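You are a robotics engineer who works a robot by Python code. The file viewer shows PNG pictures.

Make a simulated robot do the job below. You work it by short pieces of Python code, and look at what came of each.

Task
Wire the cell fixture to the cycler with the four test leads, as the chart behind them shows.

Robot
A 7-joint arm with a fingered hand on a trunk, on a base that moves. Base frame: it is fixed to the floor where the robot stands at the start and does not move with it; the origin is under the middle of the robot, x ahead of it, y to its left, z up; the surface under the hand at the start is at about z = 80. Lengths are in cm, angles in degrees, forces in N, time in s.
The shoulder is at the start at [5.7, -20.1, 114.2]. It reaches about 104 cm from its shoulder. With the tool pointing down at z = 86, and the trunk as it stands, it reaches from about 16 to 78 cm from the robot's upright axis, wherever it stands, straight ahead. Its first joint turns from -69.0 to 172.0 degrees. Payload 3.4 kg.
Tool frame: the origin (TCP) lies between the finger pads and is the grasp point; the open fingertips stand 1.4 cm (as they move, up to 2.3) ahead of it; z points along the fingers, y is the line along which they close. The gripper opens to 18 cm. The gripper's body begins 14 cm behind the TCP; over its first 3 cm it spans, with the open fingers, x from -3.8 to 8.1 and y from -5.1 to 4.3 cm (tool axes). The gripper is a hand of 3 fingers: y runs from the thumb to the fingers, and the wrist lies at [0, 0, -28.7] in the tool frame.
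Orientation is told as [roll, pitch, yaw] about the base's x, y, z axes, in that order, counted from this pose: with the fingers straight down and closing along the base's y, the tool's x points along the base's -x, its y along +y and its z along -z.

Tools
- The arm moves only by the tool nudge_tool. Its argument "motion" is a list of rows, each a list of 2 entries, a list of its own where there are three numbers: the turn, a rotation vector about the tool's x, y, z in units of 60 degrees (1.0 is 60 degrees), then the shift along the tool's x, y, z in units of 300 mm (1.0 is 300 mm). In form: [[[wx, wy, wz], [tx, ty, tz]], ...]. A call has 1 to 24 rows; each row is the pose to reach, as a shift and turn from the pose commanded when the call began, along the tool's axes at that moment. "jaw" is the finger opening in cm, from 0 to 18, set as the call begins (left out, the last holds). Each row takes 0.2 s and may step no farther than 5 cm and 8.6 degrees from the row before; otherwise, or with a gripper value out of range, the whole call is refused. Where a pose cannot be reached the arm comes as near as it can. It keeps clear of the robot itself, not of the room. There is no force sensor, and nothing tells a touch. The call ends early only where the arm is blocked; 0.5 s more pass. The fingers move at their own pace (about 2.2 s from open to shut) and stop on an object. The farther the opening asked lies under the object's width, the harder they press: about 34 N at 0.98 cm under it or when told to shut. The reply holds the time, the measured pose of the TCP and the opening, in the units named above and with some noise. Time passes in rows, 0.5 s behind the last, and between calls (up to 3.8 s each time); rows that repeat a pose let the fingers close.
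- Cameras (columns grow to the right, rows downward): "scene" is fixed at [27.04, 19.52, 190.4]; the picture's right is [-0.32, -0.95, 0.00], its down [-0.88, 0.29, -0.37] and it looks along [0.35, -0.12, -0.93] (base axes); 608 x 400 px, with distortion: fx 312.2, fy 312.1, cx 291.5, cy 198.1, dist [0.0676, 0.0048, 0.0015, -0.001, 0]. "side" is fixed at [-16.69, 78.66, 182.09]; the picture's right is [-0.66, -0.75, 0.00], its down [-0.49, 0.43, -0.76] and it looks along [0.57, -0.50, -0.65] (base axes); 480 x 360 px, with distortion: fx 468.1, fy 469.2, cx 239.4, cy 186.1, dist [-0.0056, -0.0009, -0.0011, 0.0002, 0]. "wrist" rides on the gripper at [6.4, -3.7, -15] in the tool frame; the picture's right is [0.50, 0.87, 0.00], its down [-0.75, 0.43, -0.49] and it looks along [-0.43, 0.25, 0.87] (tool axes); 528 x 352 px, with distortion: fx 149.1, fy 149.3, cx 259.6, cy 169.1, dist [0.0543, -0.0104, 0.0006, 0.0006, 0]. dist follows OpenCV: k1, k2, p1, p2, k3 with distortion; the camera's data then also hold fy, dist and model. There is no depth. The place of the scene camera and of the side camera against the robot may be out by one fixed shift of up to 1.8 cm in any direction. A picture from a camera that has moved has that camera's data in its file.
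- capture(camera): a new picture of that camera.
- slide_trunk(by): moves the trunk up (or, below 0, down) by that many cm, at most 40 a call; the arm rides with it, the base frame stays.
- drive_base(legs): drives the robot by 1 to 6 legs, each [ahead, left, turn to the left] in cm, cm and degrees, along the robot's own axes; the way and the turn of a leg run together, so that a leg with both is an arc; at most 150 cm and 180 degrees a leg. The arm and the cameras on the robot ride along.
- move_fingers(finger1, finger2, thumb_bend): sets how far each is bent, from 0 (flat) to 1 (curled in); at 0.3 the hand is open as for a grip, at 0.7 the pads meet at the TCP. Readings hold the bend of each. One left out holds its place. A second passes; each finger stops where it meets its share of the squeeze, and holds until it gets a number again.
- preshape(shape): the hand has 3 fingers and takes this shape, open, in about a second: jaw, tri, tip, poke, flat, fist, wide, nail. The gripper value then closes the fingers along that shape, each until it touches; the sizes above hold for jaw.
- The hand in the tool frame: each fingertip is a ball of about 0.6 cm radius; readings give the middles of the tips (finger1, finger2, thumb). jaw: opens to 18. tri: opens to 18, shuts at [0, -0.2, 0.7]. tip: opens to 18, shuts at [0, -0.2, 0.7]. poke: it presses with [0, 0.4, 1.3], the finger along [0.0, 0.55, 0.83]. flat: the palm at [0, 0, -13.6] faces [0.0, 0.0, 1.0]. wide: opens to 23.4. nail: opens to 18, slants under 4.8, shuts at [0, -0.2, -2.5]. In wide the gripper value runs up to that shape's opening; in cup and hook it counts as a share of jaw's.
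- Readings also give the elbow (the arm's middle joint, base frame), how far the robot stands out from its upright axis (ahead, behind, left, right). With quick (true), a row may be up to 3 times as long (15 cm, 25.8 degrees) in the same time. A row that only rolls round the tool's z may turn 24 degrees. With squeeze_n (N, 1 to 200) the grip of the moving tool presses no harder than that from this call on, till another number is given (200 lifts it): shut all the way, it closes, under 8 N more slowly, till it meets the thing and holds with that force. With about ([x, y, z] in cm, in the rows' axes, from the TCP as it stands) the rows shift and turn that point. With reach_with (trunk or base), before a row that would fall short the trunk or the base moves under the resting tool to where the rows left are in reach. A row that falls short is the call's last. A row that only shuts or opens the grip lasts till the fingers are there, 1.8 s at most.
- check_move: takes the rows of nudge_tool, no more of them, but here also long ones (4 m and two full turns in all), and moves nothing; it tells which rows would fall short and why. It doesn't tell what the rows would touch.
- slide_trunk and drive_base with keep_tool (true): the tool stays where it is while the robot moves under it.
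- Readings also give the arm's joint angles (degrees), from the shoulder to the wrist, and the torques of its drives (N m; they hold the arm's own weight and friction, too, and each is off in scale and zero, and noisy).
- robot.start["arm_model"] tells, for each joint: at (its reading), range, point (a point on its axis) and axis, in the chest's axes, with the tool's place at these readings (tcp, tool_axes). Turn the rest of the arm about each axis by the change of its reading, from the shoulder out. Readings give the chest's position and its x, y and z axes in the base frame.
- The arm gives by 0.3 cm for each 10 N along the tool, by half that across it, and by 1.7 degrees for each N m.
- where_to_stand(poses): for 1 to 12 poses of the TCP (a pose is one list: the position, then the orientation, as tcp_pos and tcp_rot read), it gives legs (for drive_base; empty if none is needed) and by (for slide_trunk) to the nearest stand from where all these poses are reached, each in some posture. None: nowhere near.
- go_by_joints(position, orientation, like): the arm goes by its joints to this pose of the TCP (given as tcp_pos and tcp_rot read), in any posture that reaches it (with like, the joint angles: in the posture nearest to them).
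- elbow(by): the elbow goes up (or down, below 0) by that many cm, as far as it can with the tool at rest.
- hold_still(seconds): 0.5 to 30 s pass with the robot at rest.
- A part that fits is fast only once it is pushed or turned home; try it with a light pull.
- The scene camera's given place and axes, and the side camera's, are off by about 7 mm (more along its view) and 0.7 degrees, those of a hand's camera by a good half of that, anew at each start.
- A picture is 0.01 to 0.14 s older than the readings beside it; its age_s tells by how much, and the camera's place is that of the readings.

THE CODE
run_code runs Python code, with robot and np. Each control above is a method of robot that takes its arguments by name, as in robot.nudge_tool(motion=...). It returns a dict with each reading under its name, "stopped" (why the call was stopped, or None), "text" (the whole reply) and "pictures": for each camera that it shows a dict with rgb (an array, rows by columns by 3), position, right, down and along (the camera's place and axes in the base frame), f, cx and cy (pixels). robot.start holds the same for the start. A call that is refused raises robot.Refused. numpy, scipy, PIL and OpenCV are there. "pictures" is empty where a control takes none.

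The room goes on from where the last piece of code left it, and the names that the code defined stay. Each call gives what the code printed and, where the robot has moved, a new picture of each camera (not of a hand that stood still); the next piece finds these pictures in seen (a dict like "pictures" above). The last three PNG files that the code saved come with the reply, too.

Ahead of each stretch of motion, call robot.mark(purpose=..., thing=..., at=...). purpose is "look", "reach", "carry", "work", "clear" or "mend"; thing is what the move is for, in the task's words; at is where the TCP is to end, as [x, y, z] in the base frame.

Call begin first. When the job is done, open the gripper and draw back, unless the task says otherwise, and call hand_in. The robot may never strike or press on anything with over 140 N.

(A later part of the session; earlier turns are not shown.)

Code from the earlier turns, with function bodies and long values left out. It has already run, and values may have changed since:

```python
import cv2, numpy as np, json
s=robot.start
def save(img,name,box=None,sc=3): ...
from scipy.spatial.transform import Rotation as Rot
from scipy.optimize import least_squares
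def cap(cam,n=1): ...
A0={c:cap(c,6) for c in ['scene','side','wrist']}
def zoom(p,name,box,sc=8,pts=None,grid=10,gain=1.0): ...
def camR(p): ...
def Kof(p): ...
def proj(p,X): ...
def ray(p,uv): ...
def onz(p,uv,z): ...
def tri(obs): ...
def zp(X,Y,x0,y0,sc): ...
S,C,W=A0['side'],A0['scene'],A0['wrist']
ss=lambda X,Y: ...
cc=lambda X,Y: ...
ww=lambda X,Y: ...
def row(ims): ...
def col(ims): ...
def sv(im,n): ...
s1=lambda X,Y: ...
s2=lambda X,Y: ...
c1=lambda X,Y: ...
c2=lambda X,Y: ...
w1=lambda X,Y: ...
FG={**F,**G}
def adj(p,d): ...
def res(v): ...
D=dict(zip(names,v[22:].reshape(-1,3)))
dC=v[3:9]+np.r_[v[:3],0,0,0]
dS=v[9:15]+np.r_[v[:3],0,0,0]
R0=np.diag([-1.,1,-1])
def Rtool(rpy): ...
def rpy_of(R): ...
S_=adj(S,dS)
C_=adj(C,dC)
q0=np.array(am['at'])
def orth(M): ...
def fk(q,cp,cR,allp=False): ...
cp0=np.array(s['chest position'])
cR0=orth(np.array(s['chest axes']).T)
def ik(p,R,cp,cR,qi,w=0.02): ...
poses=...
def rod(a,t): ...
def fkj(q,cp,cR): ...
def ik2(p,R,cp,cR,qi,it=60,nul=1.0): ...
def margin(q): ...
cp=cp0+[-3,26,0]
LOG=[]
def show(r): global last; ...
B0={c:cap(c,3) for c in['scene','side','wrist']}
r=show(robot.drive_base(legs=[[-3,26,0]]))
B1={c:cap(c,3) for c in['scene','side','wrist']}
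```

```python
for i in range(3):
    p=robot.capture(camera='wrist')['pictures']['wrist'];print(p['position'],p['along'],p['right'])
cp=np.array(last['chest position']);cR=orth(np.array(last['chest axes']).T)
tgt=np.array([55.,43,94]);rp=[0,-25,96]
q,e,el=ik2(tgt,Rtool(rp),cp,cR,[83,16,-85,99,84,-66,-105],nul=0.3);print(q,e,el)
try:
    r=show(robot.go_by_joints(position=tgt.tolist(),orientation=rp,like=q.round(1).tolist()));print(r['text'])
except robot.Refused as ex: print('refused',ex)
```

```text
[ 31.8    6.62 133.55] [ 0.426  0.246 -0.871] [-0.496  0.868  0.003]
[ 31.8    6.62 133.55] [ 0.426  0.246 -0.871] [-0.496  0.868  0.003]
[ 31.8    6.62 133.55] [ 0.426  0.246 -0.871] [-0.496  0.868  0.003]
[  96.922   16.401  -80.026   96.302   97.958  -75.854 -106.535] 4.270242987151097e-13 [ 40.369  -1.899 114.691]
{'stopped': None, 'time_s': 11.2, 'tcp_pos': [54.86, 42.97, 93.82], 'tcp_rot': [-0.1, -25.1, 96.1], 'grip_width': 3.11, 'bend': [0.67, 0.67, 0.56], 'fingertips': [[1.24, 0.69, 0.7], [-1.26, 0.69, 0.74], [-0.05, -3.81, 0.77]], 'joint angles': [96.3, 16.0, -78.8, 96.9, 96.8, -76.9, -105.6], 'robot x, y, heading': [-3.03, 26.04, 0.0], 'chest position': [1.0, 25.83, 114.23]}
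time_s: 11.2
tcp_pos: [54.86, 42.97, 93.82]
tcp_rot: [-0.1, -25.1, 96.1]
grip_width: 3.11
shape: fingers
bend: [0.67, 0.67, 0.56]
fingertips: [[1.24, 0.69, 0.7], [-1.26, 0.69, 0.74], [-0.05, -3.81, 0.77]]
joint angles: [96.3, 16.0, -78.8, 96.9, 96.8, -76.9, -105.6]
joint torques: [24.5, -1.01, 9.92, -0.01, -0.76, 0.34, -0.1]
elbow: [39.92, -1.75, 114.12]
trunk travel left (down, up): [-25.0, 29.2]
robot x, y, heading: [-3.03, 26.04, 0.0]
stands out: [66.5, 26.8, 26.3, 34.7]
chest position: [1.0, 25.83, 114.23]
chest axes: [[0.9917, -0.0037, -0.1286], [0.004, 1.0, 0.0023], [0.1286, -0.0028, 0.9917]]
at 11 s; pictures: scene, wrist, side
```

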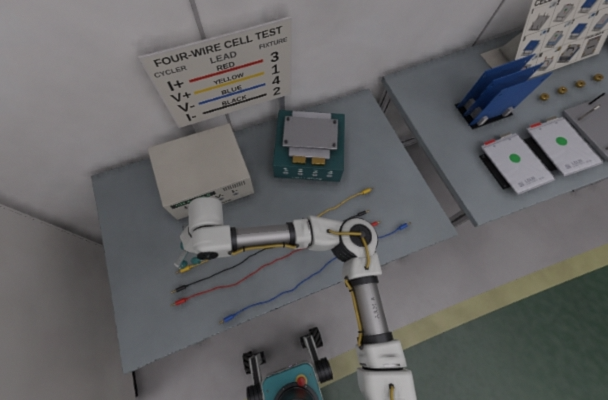

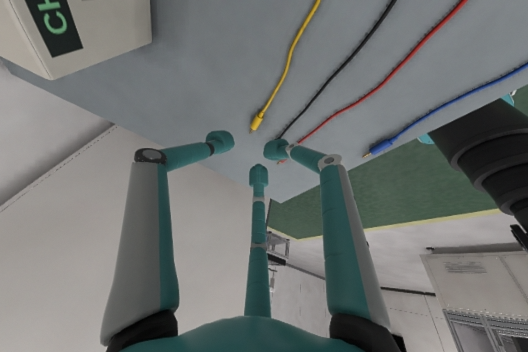

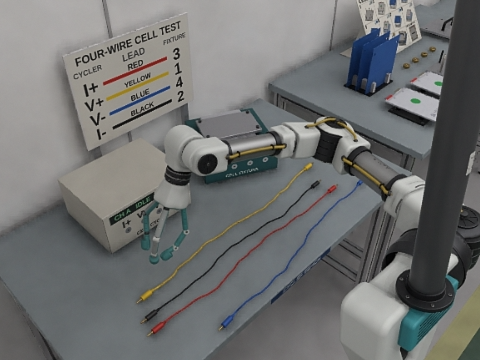

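```python
B2={c:cap(c,4) for c in['scene','side','wrist']}
for p,l in ((A0['wrist'],s),(B0['wrist'],LOG[0]),(B1['wrist'],LOG[1]),(B2['wrist'],LOG[2])):
    Rt=Rtool(l['tcp_rot']);print(p['position'],(p['position']-l['tcp_pos'])@Rt,(camR(p)@Rt).ravel().round(4))
p=B2['wrist']
zoom(p,'a.png',(225,95,315,175),12,pts=proj(p,[D[k] for k in('yL','yLt','kL','kLt','rL','rLt')]))
zoom(p,'b.png',(340,110,430,175),12,pts=proj(p,[D[k] for k in('bL','bLt')]))
zoom(p,'c.png',(0,0,180,100),6,pts=proj(p,[D[k] for k in('cyBL','cyTL','I+')]))
```

```text
[ 35.03 -19.68 133.37] [  6.416  -3.65  -14.819] [ 0.501  0.866 -0.001 -0.754  0.435 -0.492 -0.425  0.247  0.871]
[ 34.89 -19.49 133.53] [  6.482  -3.574 -14.934] [ 0.499  0.866 -0.001 -0.753  0.434 -0.494 -0.428  0.248  0.869]
[ 31.8    6.62 133.55] [  6.357  -3.521 -14.901] [ 0.501  0.866  0.001 -0.753  0.437 -0.492 -0.426  0.245  0.871]
[ 59.95  31.46 104.88] [  6.162  -3.864 -15.093] [ 0.5    0.866 -0.002 -0.754  0.435 -0.492 -0.425  0.248  0.871]
at 11 s; pictures: a.png, b.png, c.png
```

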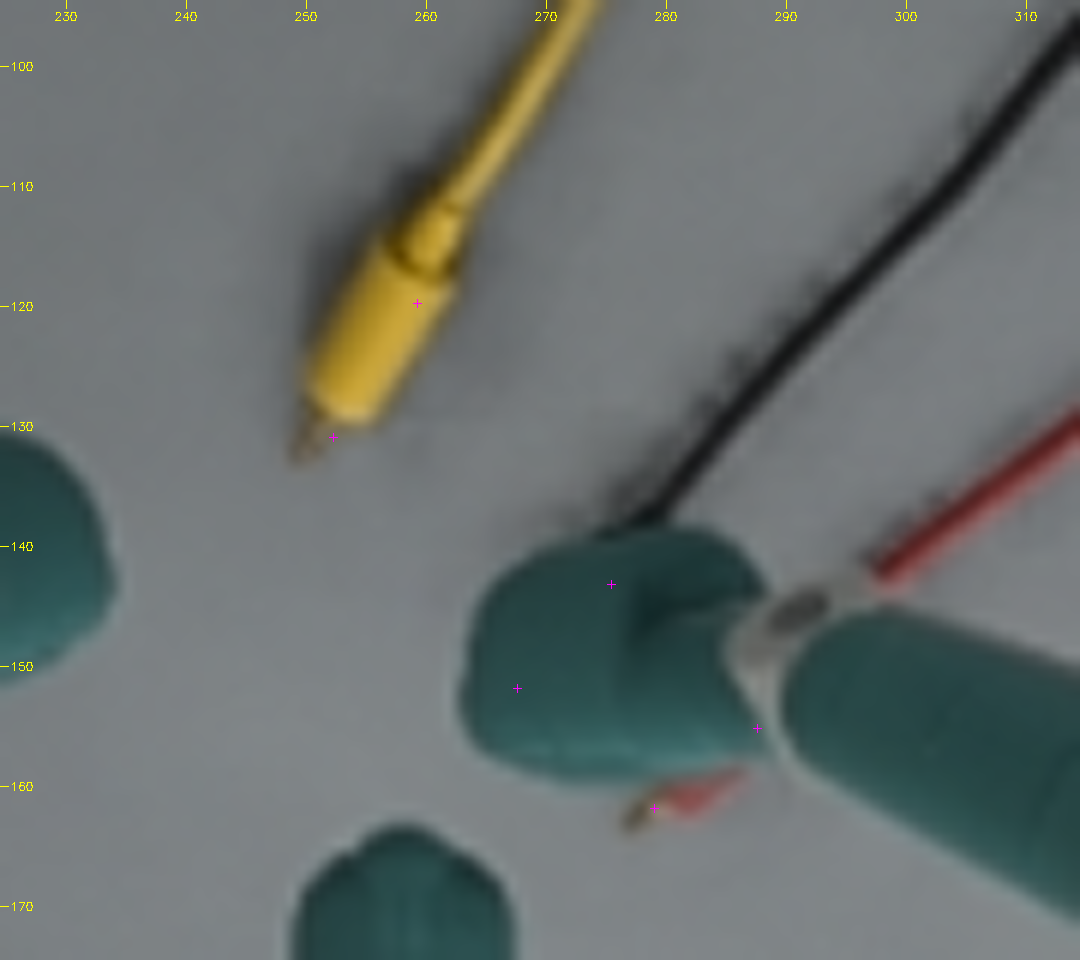

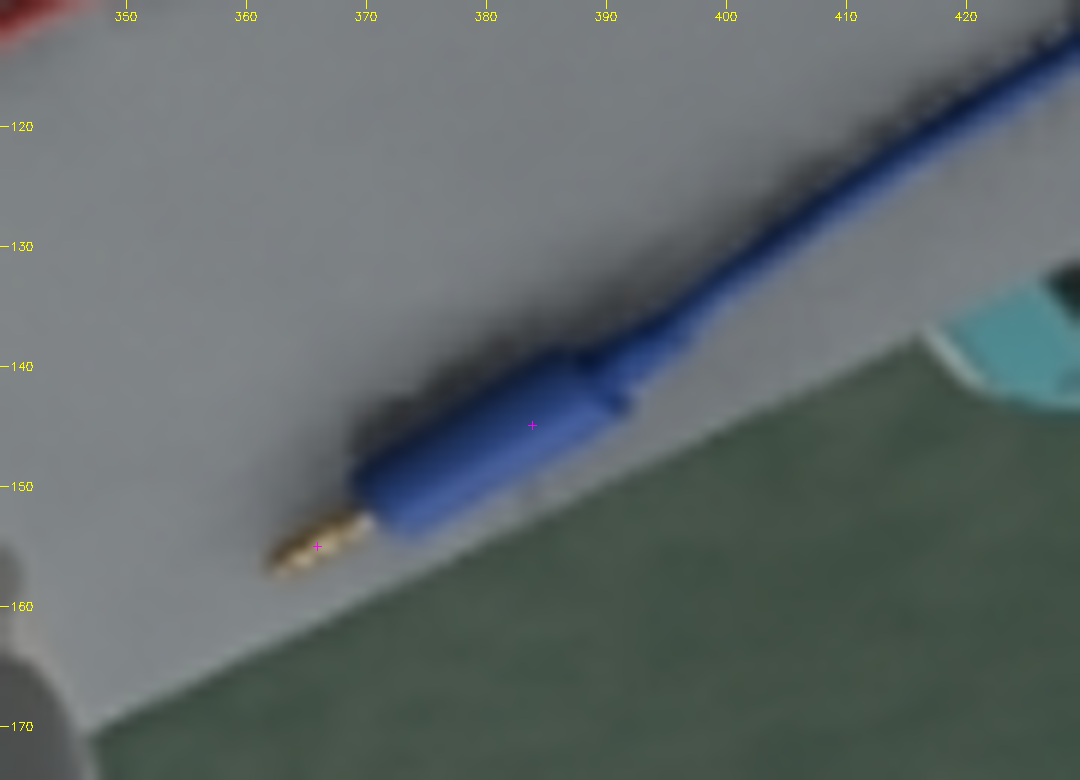

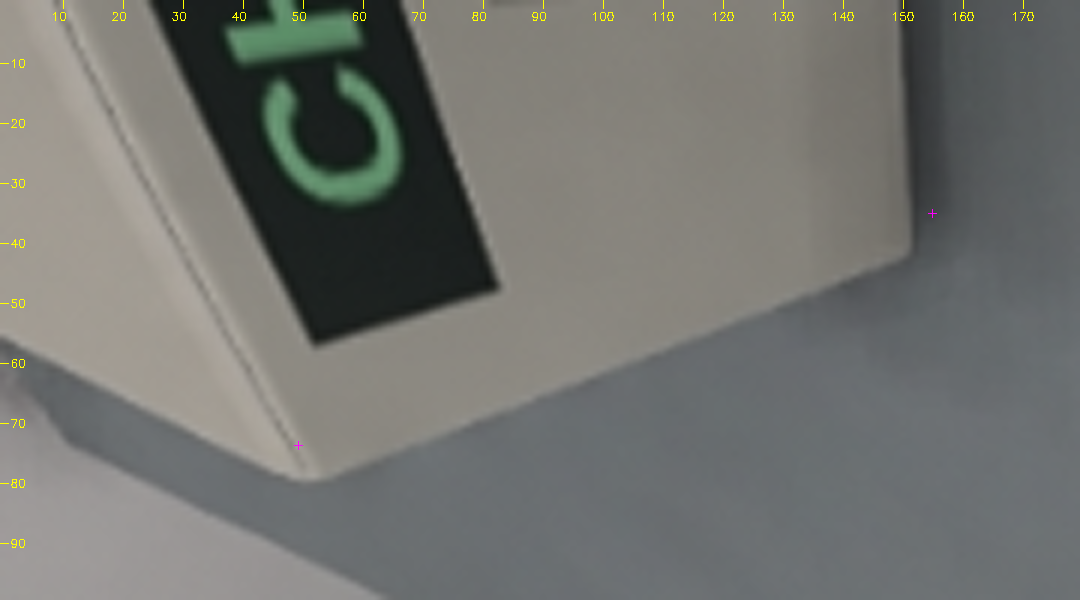

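```python
a=cv2.cvtColor(A0['wrist']['rgb'],cv2.COLOR_RGB2GRAY);b=cv2.cvtColor(B0['wrist']['rgb'],cv2.COLOR_RGB2GRAY)
pts=np.array([[211,100],[235,128],[233,143],[273,66],[309,95],[20,80],[45,76],[225,248],[330,248],[210,213],[220,290]],np.float32)
n,st,er=cv2.calcOpticalFlowPyrLK(a,b,pts,None,winSize=(15,15),maxLevel=1)
for u,w in zip(pts,n):
    X=onz(A0['wrist'],u,80);print(u,(w-u),proj(B0['wrist'],X)[0]-u)
for l in LOG:
    cpp=np.array(l['chest position']);cRR=orth(np.array(l['chest axes']).T)
    print(fkj(np.array(l['joint angles']),cpp,cRR)[0]-l['tcp_pos'])
```

```text
[211. 100.] [-0.605  0.327] [-1.013 -0.29 ]
[235. 128.] [-1.415 -0.139] [-0.901 -0.345]
[233. 143.] [-8.366 -1.043] [-0.829 -0.356]
[273.  66.] [-0.42  0.21] [-1.249 -0.356]
[309.  95.] [-0.623  0.217] [-1.212 -0.428]
[20. 80.] [-0.567  0.5  ] [-1.203  0.031]
[45. 76.] [-0.424  0.387] [-1.219 -0.027]
[225. 248.] [-0.424  0.07 ] [-0.339 -0.551]
[330. 248.] [-20.331  -7.383] [-0.696 -0.883]
[210. 213.] [-0.433  0.143] [-0.471 -0.417]
[220. 290.] [-0.367 -0.02 ] [-0.144 -0.676]
[-0.376  0.501  0.18 ]
[-0.21   0.41   0.197]
[-0.204  0.432  0.205]
at 11 s; pictures: none, as the robot has not moved
```

```python
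p=B1['wrist']
zoom(p,'a.png',(160,160,330,265),8)
sv(col([zoom(p,None,(98,45,180,140),8),zoom(p,None,(300,130,345,200),8)]),'b.png')
zoom(B0['wrist'],'c.png',(175,165,345,275),8)
```

```text
at 11 s; pictures: a.png, b.png, c.png
```

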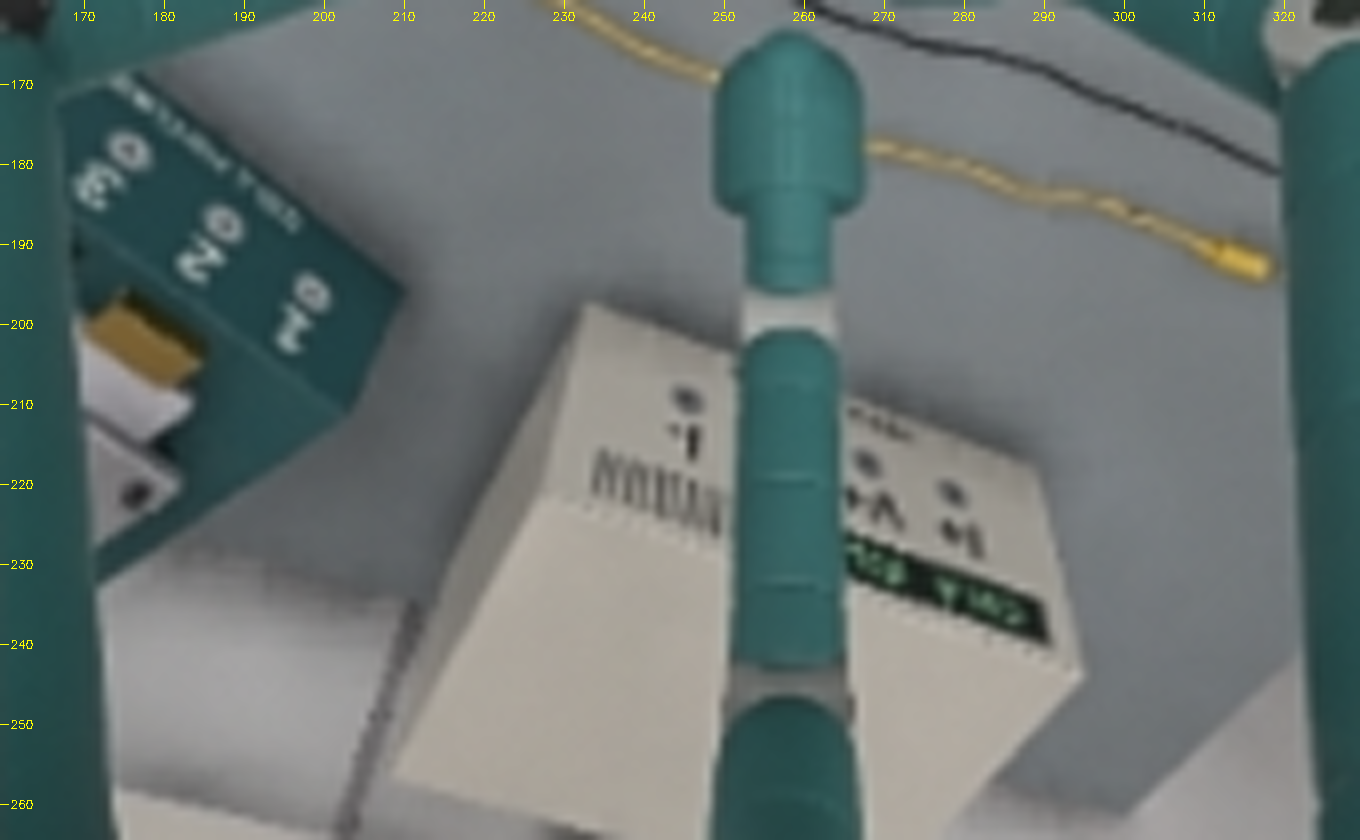

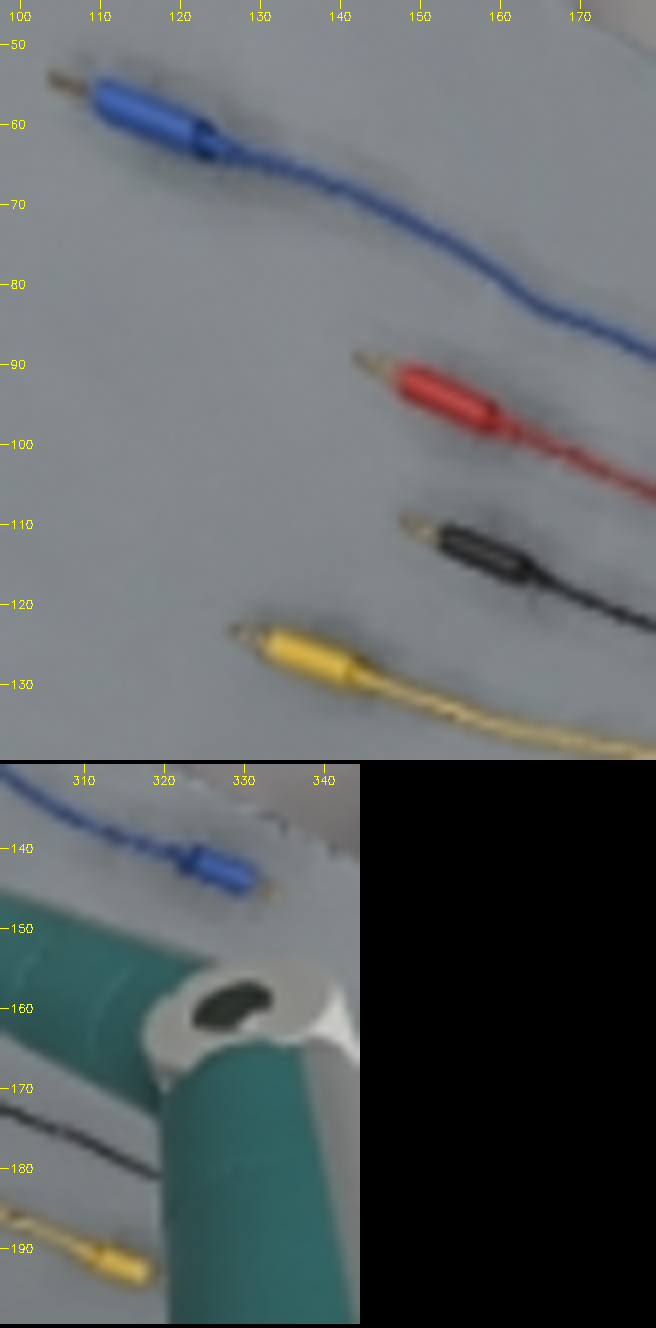

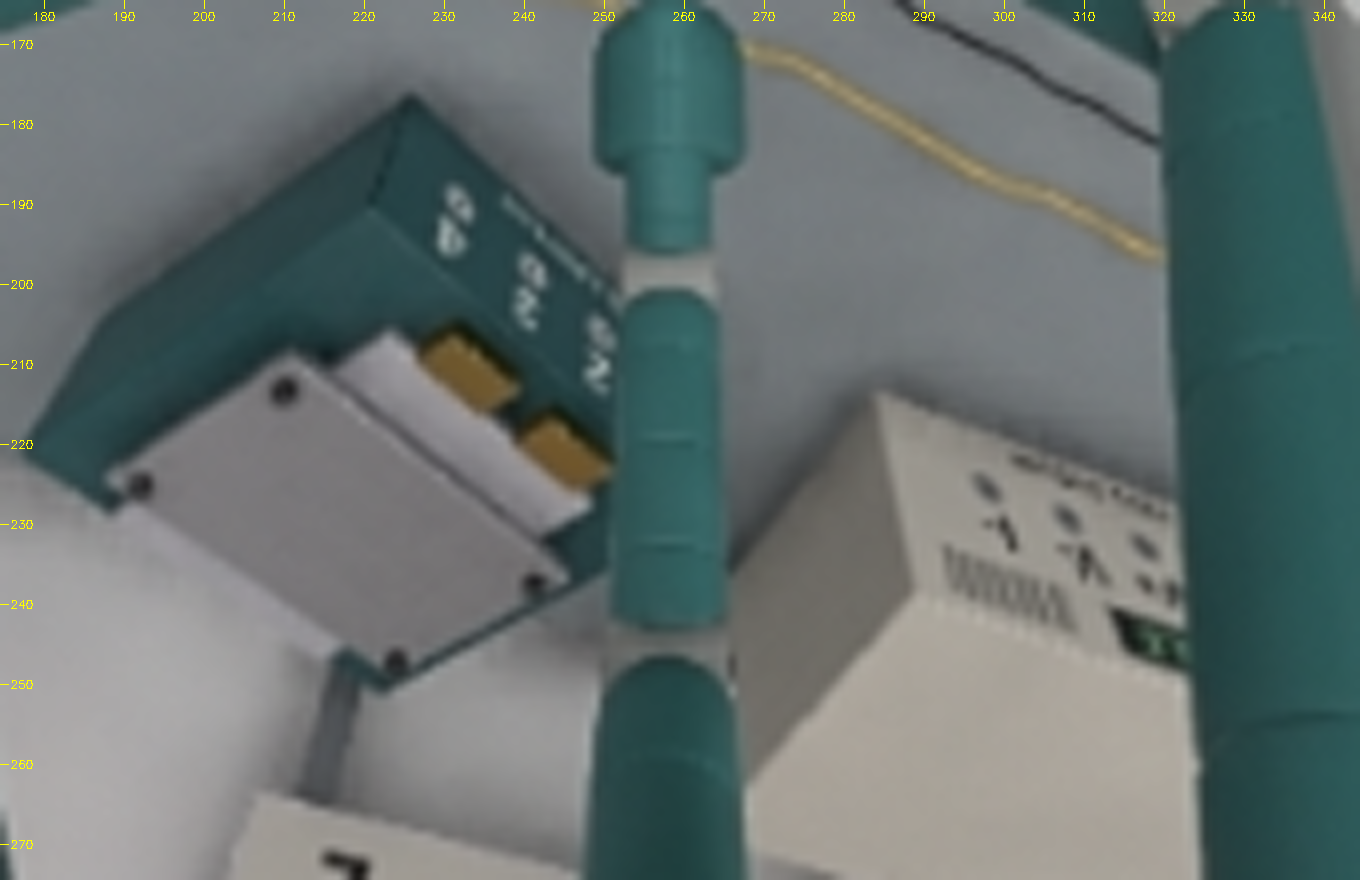

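```python
a_=np.radians(29.45);e_=np.array([-np.cos(np.pi/6),.5,0])
MR0=np.array([[.5,np.cos(np.pi/6),0],e_*np.cos(a_)+np.array([0,0,-np.sin(a_)]),e_*np.sin(a_)+np.array([0,0,np.cos(a_)])]) # rows: cam axes in tool
Mp0=np.array([6.39,-3.68,-14.96]);print(MR0)
def rv(d): return Rot.from_rotvec(np.radians(d)).as_matrix()
def meanR(Rs,w=None): return Rot.from_matrix(np.array(Rs)).mean(w).as_matrix()
def toolpose(p,l,cmd=None):
    Rc=orth(camR(p).T@MR0);Rr=Rtool(l['tcp_rot']);R=meanR([Rc,Rr])
    t=(p['position']-R@Mp0+np.array(l['tcp_pos']))/2
    return t,R
def wcam(p,t,R,mu):
    q=dict(p);q['position']=t+R@(Mp0+mu[:3]);A=(R@rv(mu[3:])@MR0.T).T;q['right'],q['down'],q['along']=A;return q
VW={'w0':(A0['wrist'],*toolpose(A0['wrist'],s)),'w0b':(B0['wrist'],*toolpose(B0['wrist'],LOG[0])),'w1':(B1['wrist'],*toolpose(B1['wrist'],LOG[1])),'w2':(B2['wrist'],*toolpose(B2['wrist'],LOG[2]))}
OB={k:{('w0' if c=='wrist' else c):uv for c,uv in v.items()} for k,v in FG.items() if not(k[-1]=='t')}
def add(view,f,**kw):
    for k,xy in kw.items():
        k={'Ip':'I+','Vp':'V+','Vm':'V-','Im':'I-','s1':'1','s2':'2','s3':'3','s4':'4'}.get(k,k);OB.setdefault(k,{})[view]=f(*xy)
add('w1',lambda X,Y:zp(X,Y,160,160,8),s1=(313,293),s2=(223,223),s3=(129,151),Im=(687,399),Vp=(867,464),Ip=(952,493),cyBR=(585,299),cyBL=(1037,463),cyTL=(1085,677),cyTR=(548,498),fxBL=(406,292),fxTL=(352,412),yL=(1243,260),dspB=(1044,601),dspT=(1052,646))
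add('w1',lambda X,Y:zp(X,Y,98,45,8),bR=(152,118),rR=(446,398),kR=(487,555),yR=(312,657))
add('w1',lambda X,Y:zp(X,Y-764,300,130,8),bL=(221,870))
add('w0b',lambda X,Y:zp(X,Y,175,165,8),s4=(460,203),s3=(533,271),Im=(988,487),Vm=(1067,518),Vp=(1145,548),cyBR=(875,390),fxBR=(411,92))
add('w2',lambda X,Y:zp(X,Y,225,95,12),yL=(381,332))
add('w2',lambda X,Y:zp(X,Y,340,110,12),bL=(490,441))
add('w2',lambda X,Y:zp(X,Y,0,0,6),cyBL=(914,253),dspB=(501,290),dspT=(313,348))
add('side',ss,dspB=(143,670),dspT=(133,619));add('scene',cc,dspB=(156,485),dspT=(141,460))
RP=0.7
def BA(verbose=True):
    global mu,D,ZT,dC,dS,C_,S_,VP
    names=[k for k in OB if len(OB[k])>1];vn=list(VW);nv=len(vn)
    def getc(v):
        sh=v[:3];cams={'scene':adj(C,v[3:9]+np.r_[sh,0,0,0]),'side':adj(S,v[9:15]+np.r_[sh,0,0,0])};tp={}
        for i,n in enumerate(vn):
            d=v[22+6*i:28+6*i];p,t,R=VW[n];tp[n]=(t+d[:3],rv(d[3:])@R);cams[n]=wcam(p,*tp[n],v[15:21])
        return cams,tp
    v0=np.r_[np.zeros(21),80,np.zeros(6*nv)];cams,_=getc(v0)
    X0=np.array([D[k] if k in D else tri([(cams[c],uv) for c,uv in OB[k].items()])[0] for k in names])
    per={c:[(i,OB[k][c]) for i,k in enumerate(names) if c in OB[k]] for c in cams}
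    per={c:(np.array([a for a,b in l]),np.array([b for a,b in l]),np.array([.6 if names[a][:2] in('cy','fx') else .3 for a,b in l])) for c,l in per.items() if l}
    def res(v):
        cams,_=getc(v);zt=v[21];X=v[22+6*nv:].reshape(-1,3);Dd=dict(zip(names,X))
        r=[v[:3]/1.0,v[3:6]/.5,v[6:9]/.45,v[9:12]/.5,v[12:15]/.45,v[15:18]/.25,v[18:21]/.3,[(zt-80)/.5],v[22:22+6*nv].reshape(-1,6)/np.r_[.06,.06,.06,.1,.1,.1]]
        for c,(ii,uv,sg) in per.items(): r.append((proj(cams[c],X[ii])-uv)/sg[:,None])
        for k in names:
            if k[0] in 'ykrb' and k[1] in 'LR': r.append([(Dd[k][2]-zt-RP)/.03])
            if k[2:3]=='B': r.append([(Dd[k][2]-zt)/.3])
        for grp in (['I+','V+','V-','I-'],list('1234')):
            for a in grp[1:]: r.append([(Dd[a][2]-Dd[grp[0]][2])/.01])
            r.append((Dd[grp[0]]-2*Dd[grp[1]]+Dd[grp[2]])/.01);r.append((Dd[grp[1]]-2*Dd[grp[2]]+Dd[grp[3]])/.01)
        for a,b in(('cyBL','cyTL'),('cyBR','cyTR'),('fxBL','fxTL'),('fxBR','fxTR'),('dspB','dspT')): r.append((Dd[a]-Dd[b])[:2]/.1)
        return np.concatenate([np.ravel(x) for x in r])
    o=least_squares(res,np.r_[v0,X0.ravel()],loss='soft_l1',f_scale=2);v=o.x
    sd=np.sqrt(np.diag(np.linalg.inv(o.jac.T@o.jac)))
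    cams,VP=getc(v);mu=v[15:21];ZT=v[21];C_=cams['scene'];S_=cams['side'];D.update(dict(zip(names,v[22+6*nv:].reshape(-1,3))))
    print('cost',o.cost,'mu',mu,'sd',sd[15:22],'ZT',ZT)
    if verbose:
        for k in names: print(k,D[k],{c:(proj(cams[c],D[k])[0]-uv).round(1).tolist() for c,uv in OB[k].items()})
    for a,b in(('I+','I-'),('1','4'),('cyBL','cyBR'),('fxBL','fxBR')):
        d=D[a]-D[b];print(a,b,np.linalg.norm(d)/3,np.degrees(np.arctan2(d[1],d[0]))-90)
    return cams
cams=BA()
```

```text
[[ 0.5    0.866  0.   ]
 [-0.754  0.435 -0.492]
 [-0.426  0.246  0.871]]
cost 29.593027736240813 mu [ 0.234  0.078 -0.098  0.095  0.26   0.392] sd [0.134 0.162 0.223 0.118 0.164 0.179 0.255] ZT 79.67307507160405
I+ [74.687 41.294 84.9  ] {'side': [-0.1, 0.1], 'scene': [0.2, -0.2], 'w0': [0.0, -0.0], 'w1': [0.2, 0.1]}
V+ [75.024 35.751 84.9  ] {'side': [-0.0, -0.0], 'scene': [0.0, 0.0], 'w0': [-0.2, -0.0], 'w1': [0.1, -0.1], 'w0b': [0.0, -0.1]}
V- [75.361 30.207 84.9  ] {'side': [-0.1, -0.1], 'scene': [-0.1, 0.1], 'w0': [-0.2, -0.1], 'w0b': [0.1, 0.0]}
I- [75.698 24.664 84.9  ] {'side': [0.1, -0.1], 'scene': [-0.0, 0.2], 'w0': [-0.0, 0.2], 'w1': [0.1, 0.0], 'w0b': [-0.0, 0.2]}
1 [78.447  4.512 84.787] {'side': [0.1, -0.0], 'scene': [0.0, -0.2], 'w1': [0.0, -0.1]}
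2 [76.352 -0.629 84.787] {'side': [0.0, 0.0], 'scene': [-0.0, -0.2], 'w0': [0.2, 0.1], 'w1': [0.3, 0.1]}
3 [74.257 -5.769 84.787] {'side': [0.1, 0.1], 'scene': [-0.0, -0.1], 'w0': [0.1, 0.2], 'w1': [0.1, -0.1], 'w0b': [-0.1, -0.2]}
4 [ 72.161 -10.909  84.787] {'side': [0.1, 0.1], 'scene': [0.0, 0.0], 'w0': [-0.0, 0.3], 'w0b': [-0.2, -0.0]}
cyBL [74.231 47.837 80.037] {'side': [-0.5, 0.1], 'scene': [-0.3, 0.1], 'w0': [0.3, -0.1], 'w1': [-0.0, 0.1], 'w2': [0.2, -0.5]}
cyBR [76.266 18.037 79.818] {'side': [-0.2, -0.1], 'scene': [-0.2, 0.1], 'w0': [0.3, -0.4], 'w1': [0.2, 0.1], 'w0b': [-0.0, -0.3]}
cyTL [74.261 47.819 94.22 ] {'side': [0.0, 0.0], 'scene': [0.1, 0.4], 'w1': [0.2, 0.2]}
cyTR [76.251 18.071 93.917] {'side': [-0.1, 0.1], 'scene': [0.0, 0.0], 'w0': [0.1, 0.2], 'w1': [-0.9, -0.2]}
fxBL [80.309  8.775 79.868] {'side': [0.3, -0.0], 'scene': [0.2, -0.1], 'w1': [0.1, -0.6]}
fxBR [ 70.537 -15.218  79.948] {'side': [0.0, 0.3], 'scene': [-0.1, -0.0], 'w0': [0.1, -0.3], 'w0b': [0.0, 0.1]}
fxTL [80.273  8.737 89.714] {'side': [-0.2, 0.6], 'scene': [-0.3, -0.2], 'w1': [-0.4, 0.4]}
fxTR [ 70.516 -15.202  89.876] {'side': [-0.1, 0.1], 'scene': [-0.1, -0.1], 'w0': [-0.4, -0.1]}
yL [55.44  48.422 80.378] {'side': [-0.1, 0.2], 'scene': [-0.1, -0.2], 'w1': [-0.3, -0.0], 'w2': [0.1, 0.0]}
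kL [49.531 50.815 80.368] {'side': [0.0, -0.2], 'scene': [-0.1, 0.2]}
rL [45.354 51.611 80.375] {'side': [-0.0, 0.1], 'scene': [0.1, -0.0]}
bL [35.362 37.691 80.368] {'side': [-0.0, -0.1], 'scene': [0.3, -0.1], 'w1': [0.0, -0.1], 'w2': [-0.1, 0.2]}
yR [ 63.438 -23.525  80.371] {'side': [0.0, -0.2], 'scene': [0.1, 0.1], 'w0': [0.0, -0.0], 'w1': [0.1, 0.2]}
kR [ 55.455 -18.192  80.369] {'side': [-0.1, 0.0], 'scene': [0.1, 0.0], 'w0': [0.3, 0.3], 'w1': [-0.3, -0.1]}
rR [ 50.238 -20.528  80.379] {'side': [-0.2, 0.1], 'scene': [-0.1, -0.0], 'w0': [-0.3, -0.3], 'w1': [0.1, 0.0]}
bR [ 46.277 -30.704  80.368] {'side': [0.1, -0.2], 'scene': [-0.1, 0.1], 'w0': [0.1, 0.1], 'w1': [-0.1, -0.0]}
dspB [74.331 46.1   90.21 ] {'w1': [-0.1, -0.2], 'w2': [-0.1, 0.1], 'side': [0.2, 0.2], 'scene': [0.3, -0.3]}
dspT [74.289 46.036 93.115] {'w1': [0.2, 0.2], 'w2': [0.0, -0.1], 'side': [-0.1, -0.1], 'scene': [-0.4, 0.3]}
I+ I- 5.553753014168677 3.479451114637314
1 4 5.550860968475674 -22.178580235428484
cyBL cyBR 9.956558283313319 3.9074380249411007
fxBL fxBR 8.635836746055547 -22.16094108310803
at 11 s; pictures: none, as the robot has not moved
```

```python
from scipy.spatial.transform import Slerp
CMD=[np.array([55.,43,94]),Rtool([0,-25,96])]
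TILT=25;ROLL=3
def Rg(psi,tilt=None,roll=None):
    return rv([0,0,psi])@rv([ROLL if roll is None else roll,0,0])@rv([0,-(TILT if tilt is None else tilt),0])@R0
def mkrows(poses,base=None):
    p0,Rb=base or CMD
    return [[(np.degrees(Rot.from_matrix(Rb.T@R).as_rotvec())/60).tolist(),(Rb.T@(p-p0)/30).tolist()] for p,R in poses]
def plan(way,step=4.0,rstep=7.5,smooth=2.0,nmin=1,ease=True):
    """way: list of (p,R); rounded corners, eased ends"""
    W_=[(CMD[0],CMD[1])]+[(np.array(p,float),R) for p,R in way]
    P=[];Q=[];ref=W_[0][1]
    for (a,Ra),(b,Rb) in zip(W_[:-1],W_[1:]):
        ang=np.degrees(Rot.from_matrix(Ra.T@Rb).magnitude());n=max(2,int(max(np.linalg.norm(b-a),ang*step/rstep)/0.05))
        tt=np.arange(n)/n;P.append(a+np.outer(tt,b-a));Q.append(Slerp([0,1],Rot.from_matrix([Ra,Rb]))(tt).as_quat())
    P=np.vstack(P+[W_[-1][0][None]]);Q=np.vstack(Q+[Rot.from_matrix(W_[-1][1]).as_quat()[None]])
    for i in range(1,len(Q)):
        if Q[i]@Q[i-1]<0:Q[i]*=-1
    k=min(int(smooth/0.05),len(P)-1)
    if k>1 and len(W_)>2:
        def sm(A):
            E=np.vstack([2*A[0]-A[k:0:-1],A,2*A[-1]-A[-2:-k-2:-1]]);w=np.hanning(2*k+1);w/=w.sum()
            return np.stack([np.convolve(E[:,j],w,'valid') for j in range(A.shape[1])],1)
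        P=sm(P);Q=sm(Q)
    Rr=Rot.from_quat(Q)
    ds=np.maximum(np.linalg.norm(np.diff(P,axis=0),axis=1)/step,np.degrees((Rr[:-1].inv()*Rr[1:]).magnitude())/rstep)+1e-9;u=np.r_[0,np.cumsum(ds)]
    n=max(nmin,int(np.ceil(u[-1]-1e-6)))
    while True:
        w=np.ones(n)
        if ease and n>=3:
            w[0]=.55;w[-1]=.35
            if n>=5:w[-2]=.75
        if u[-1]/w.sum()<=1.0001:break
        n+=1
    us=np.cumsum(w)/w.sum()*u[-1];out=[]
    for x in us[:-1]:
        i=min(np.searchsorted(u,x),len(P)-1);f=(x-u[i-1])/(u[i]-u[i-1]);q=Q[i-1]*(1-f)+Q[i]*f
        out.append((P[i-1]*(1-f)+P[i]*f,Rot.from_quat(q).as_matrix()))
    return out+[W_[-1]]
def run(poses,check=False,**kw):
    if check:
        t=robot.check_move(motion=mkrows(poses[:24]))['text'];print(t);return t
    for i in range(0,len(poses),24):
        ch=poses[i:i+24];r=robot.nudge_tool(motion=mkrows(ch),**kw);show(r)
        if r['stopped']: print('STOPPED',r['text']);return r
        CMD[0],CMD[1]=ch[-1][0].copy(),ch[-1][1].copy()
    print('cmd',CMD[0],rpy_of(CMD[1]),'err',np.array(r['tcp_pos'])-CMD[0],np.array(r['tcp_rot'])-rpy_of(CMD[1]),'tq',r['joint torques'])
    return r
def hd(psi): return np.array([np.cos(np.radians(psi)),np.sin(np.radians(psi)),0])
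def grasp_pose(c,psi,zt,back=0.6,yoff=-1.15,clear=0.0):
    R=Rg(psi);g=np.array(c,float)-hd(psi)*back
    t=g-R@np.array([0,yoff,0.72])
    low=min((R@np.array(b))[2] for b in([.7,.4,.72],[0,-3.3,.76]))
    t[2]=zt+0.62+clear-low
    return t,R
t,R=grasp_pose(D['yL'],96,79.85);print(t,rpy_of(R))
ps=plan([(t+[0,0,2.6],R)],step=3.5);run(ps,check=True)
robot.mark(purpose='reach',thing='yellow lead, cycler-end plug',at=t.round(1).tolist())
r=run(ps)
r=show(robot.move_fingers(finger1=0.70,finger2=0.70,thumb_bend=0.58))
def view(name,n=4):
    p=cap('wrist',n);VW[name]=(p,*toolpose(p,last));t,R=VW[name][1:];print(name,'pose',t,rpy_of(R),'vs cmd',t-CMD[0]);return wcam(p,t,R,mu)
p=view('w3')
zoom(p,'a.png',(205,95,315,195),10,pts=proj(p,[D['yL'],D['kL'],D['rL']]))
zoom(cap('side',3),'b.png',(110,220,220,340),8)
```

```text
[54.426 47.406 81.396] [  3.309 -24.963  94.602]
every row is in reach
fingertips at the last pose, as now bent (base frame): [[53.8, 46.5, 82.9], [53.6, 48.7, 83.9], [58.1, 48.1, 83.1]]
{'stopped': None, 'time_s': 12.7, 'tcp_pos': [54.41, 47.47, 84.32], 'tcp_rot': [3.0, -25.0, 94.6], 'grip_width': 3.11, 'bend': [0.67, 0.67, 0.56], 'fingertips': [[1.24, 0.69, 0.7], [-1.26, 0.69, 0.74], [-0.05, -3.81, 0.77]], 'joint angles': [88.4, 9.8, -83.1, 90.7, 90.9, -72.2, -106.6], 'robot x, y, heading': [-3.03, 26.04, 0.0], 'chest position': [0.99, 25.88, 114.23]}
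cmd [54.426 47.406 83.996] [  3.309 -24.963  94.602] err [-0.016  0.064  0.324] [-0.309 -0.037 -0.002] tq [23.62, -1.03, 9.37, 1.5, -0.74, 0.4, -0.1]
{'stopped': None, 'time_s': 13.6, 'tcp_pos': [54.37, 47.46, 84.32], 'tcp_rot': [3.2, -24.9, 94.6], 'grip_width': 2.51, 'bend': [0.7, 0.7, 0.57], 'fingertips': [[0.62, 0.33, 0.66], [-0.64, 0.4, 0.73], [0.01, -3.63, 0.78]], 'joint angles': [88.4, 9.9, -83.1, 90.7, 91.0, -72.2, -106.7], 'robot x, y, heading': [-3.03, 26.04, 0.0], 'chest position': [0.99, 25.88, 114.23]}
w3 pose [54.385 47.442 84.269] [  3.222 -24.984  94.579] vs cmd [-0.041  0.036  0.273]
at 14 s; pictures: scene, wrist, side, a.png, b.png
```

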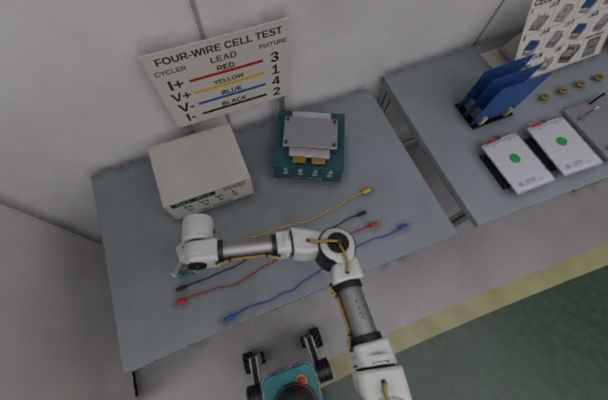

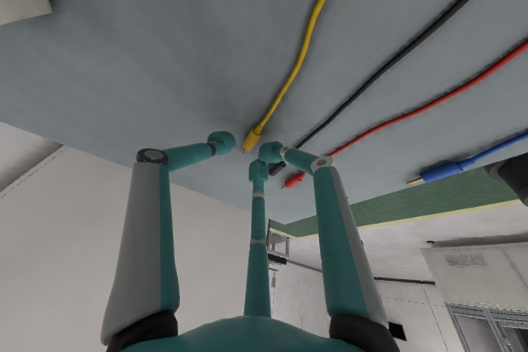

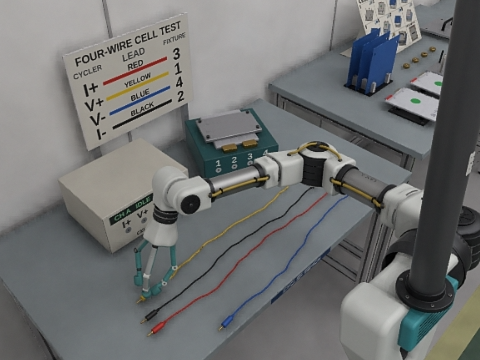

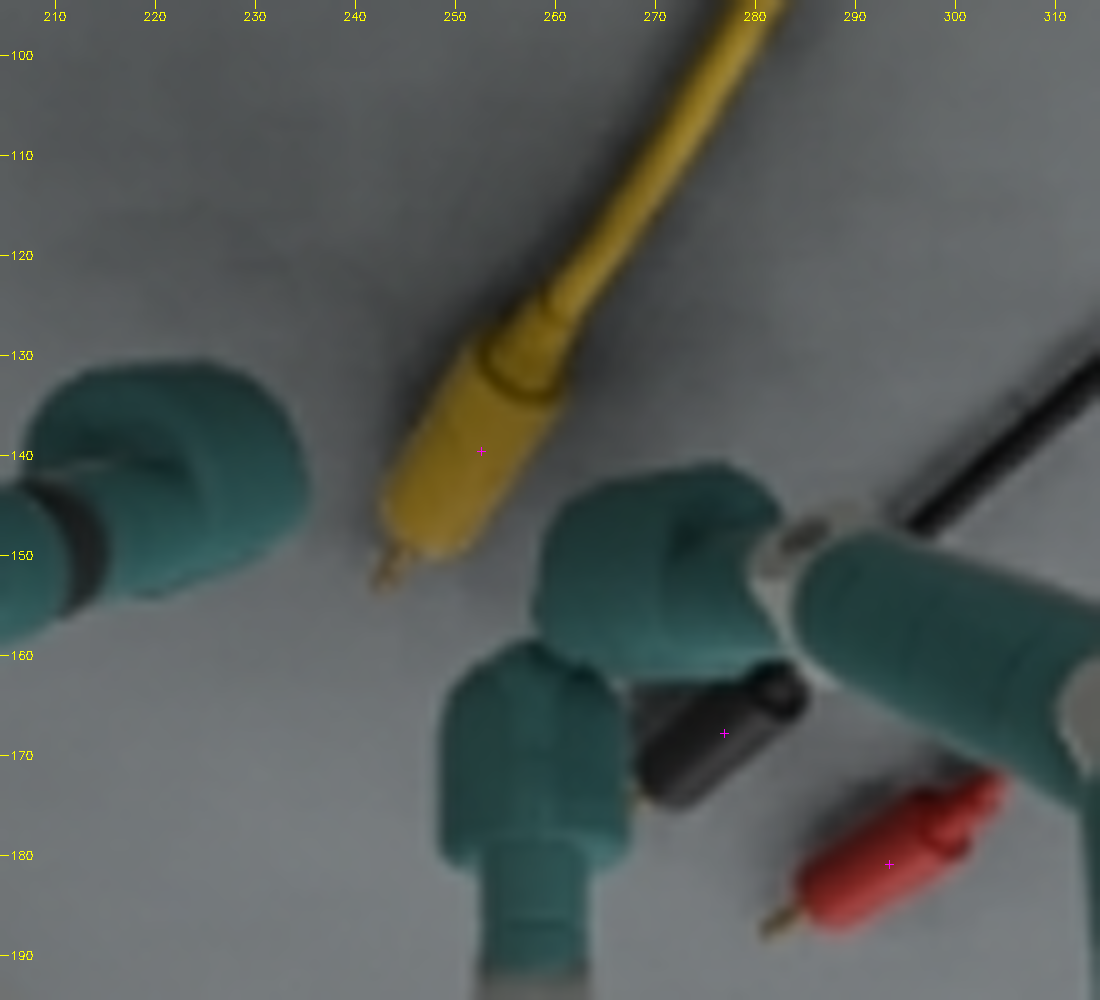

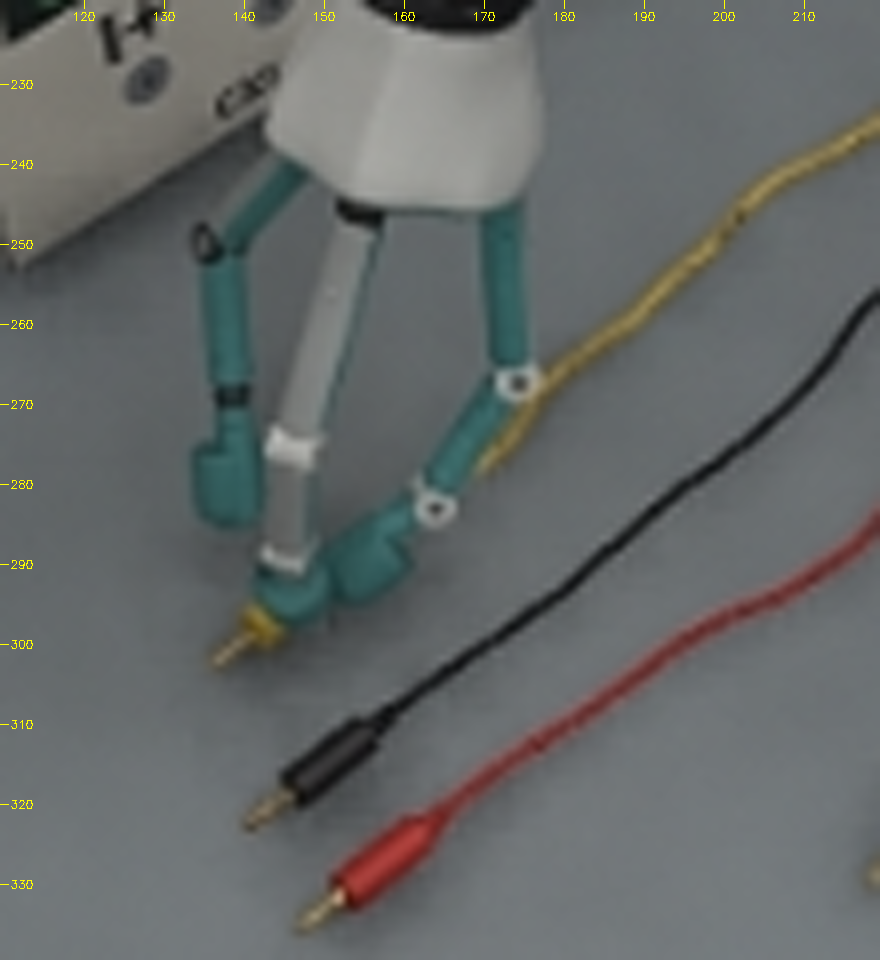

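```python
from scipy.ndimage import map_coordinates, gaussian_filter, binary_dilation
DIM=dict(R=0.7,L=3.4,Lp=1.8,rp=0.2,Rb=0.42,Lb=1.2)
def basis(a):
    a=a/np.linalg.norm(a);u=np.cross([0,0,1.],a);u/=np.linalg.norm(u);return a,u,np.cross(a,u)
def plug_edges(cam,f,a,dm,n=14):
    """f: centre of the front face, a: pin direction. returns 3D pts, tangents, tags"""
    a=a/np.linalg.norm(a);c=cam['position']-f;s0=c@a;w=c-s0*a;d=np.linalg.norm(w);w/=d;v=np.cross(a,w);P=[];T=[];G_=[]
    def side(R,ss_,tag):
        ph=np.arccos(R/d)
        for sg in(1,-1):
            o=R*(np.cos(ph)*w+sg*np.sin(ph)*v)
            for x in ss_:P.append(f+a*x+o);T.append(a);G_.append(tag)
    side(dm['R'],np.linspace(-dm['L']+.25,-.25,n),'side')
    ph=np.arccos(dm['R']/d)
    def arc(R,x,angs,tag):
        for t in angs:P.append(f+a*x+R*(np.cos(t)*w+np.sin(t)*v));T.append(-np.sin(t)*w+np.cos(t)*v);G_.append(tag)
    arc(dm['R'],0,[t for t in np.linspace(-ph*.9,ph*.9,15) if abs(t)>.35],'front')
    arc(dm['R'],-dm['L'],np.linspace(-ph*.8,ph*.8,11),'rear')
    hid=max(0,(dm['R'])*(-s0)/d) if s0<0 else 0
    side(dm['rp'],np.linspace(min(hid+.2,dm['Lp']-.4),dm['Lp']-.25,4),'pin')
    cc_=f+a*(dm['Lp']-dm['rp']);e=cam['position']-cc_;e/=np.linalg.norm(e);t1=a-(a@e)*e;t1/=np.linalg.norm(t1);t2=np.cross(e,t1)
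    for t in(-.5,0,.5):P.append(cc_+dm['rp']*(np.cos(t)*t1+np.sin(t)*t2));T.append(-np.sin(t)*t1+np.cos(t)*t2);G_.append('tip')
    return np.array(P),np.array(T),np.array(G_)
def tealmask(img):
    f=gaussian_filter(img.astype(float),(.6,.6,0));r,g,b=f[...,0],f[...,1],f[...,2]
    return ((g-r)>0.22*g+3)&(np.abs(b-g)<0.18*g+3)
def drawplug(p,f,a,box,sc=12,dm=None,gain=1.5,extra=None,found=None):
    dm=dm or DIM;im=zoom(p,None,box,sc,gain=gain,pts=extra);P,T,G_=plug_edges(p,f,a,dm)
    for q in proj(p,P): cv2.circle(im,(int((q[0]-int(box[0])+.5)*sc),int((q[1]-int(box[1])+.5)*sc)),2,(0,255,0),-1)
    if found is not None:
        for q in found: cv2.circle(im,(int((q[0]-int(box[0])+.5)*sc),int((q[1]-int(box[1])+.5)*sc)),1,(255,0,255),-1)
    return im
def feat(p,colr):
    f=p['fl'] if 'fl' in p else p['rgb'].astype(float);r,g,b=f[...,0],f[...,1],f[...,2];s_=r+g+b+25
    if colr=='y':return ((r+g)/2-b)/s_*3
    if colr=='r':return (r-(g+b)/2)/s_*3
    if colr=='b':return (b-r)/s_*3
    if colr=='k':return -np.log(s_)
    if colr=='pin':return (r-b)/s_*6
def show_feats(p,box):
    ims=[]
    for c in('y','r','k','pin'):
        f=feat(p,c)[box[1]:box[3],box[0]:box[2]];f=(f-f.min())/(f.max()-f.min())*255
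        ims.append(cv2.resize(np.dstack([f]*3).astype(np.uint8),None,fx=7,fy=7,interpolation=cv2.INTER_CUBIC))
    return col([row(ims[:2]),row(ims[2:])])
sv(show_feats(p,(230,115,315,195)),'a.png')
ims=[]
for k,psi,box in(('yL',96,(232,118,272,160)),('rL',93,(274,163,314,195)),('bL',99,(400,150,470,195))):
    ims.append(drawplug(p,D[k]+hd(psi)*1.7,hd(psi),box,14))
sv(col([row(ims[:2]),ims[2]]),'b.png')
```

```text
at 14 s; pictures: a.png, b.png
```

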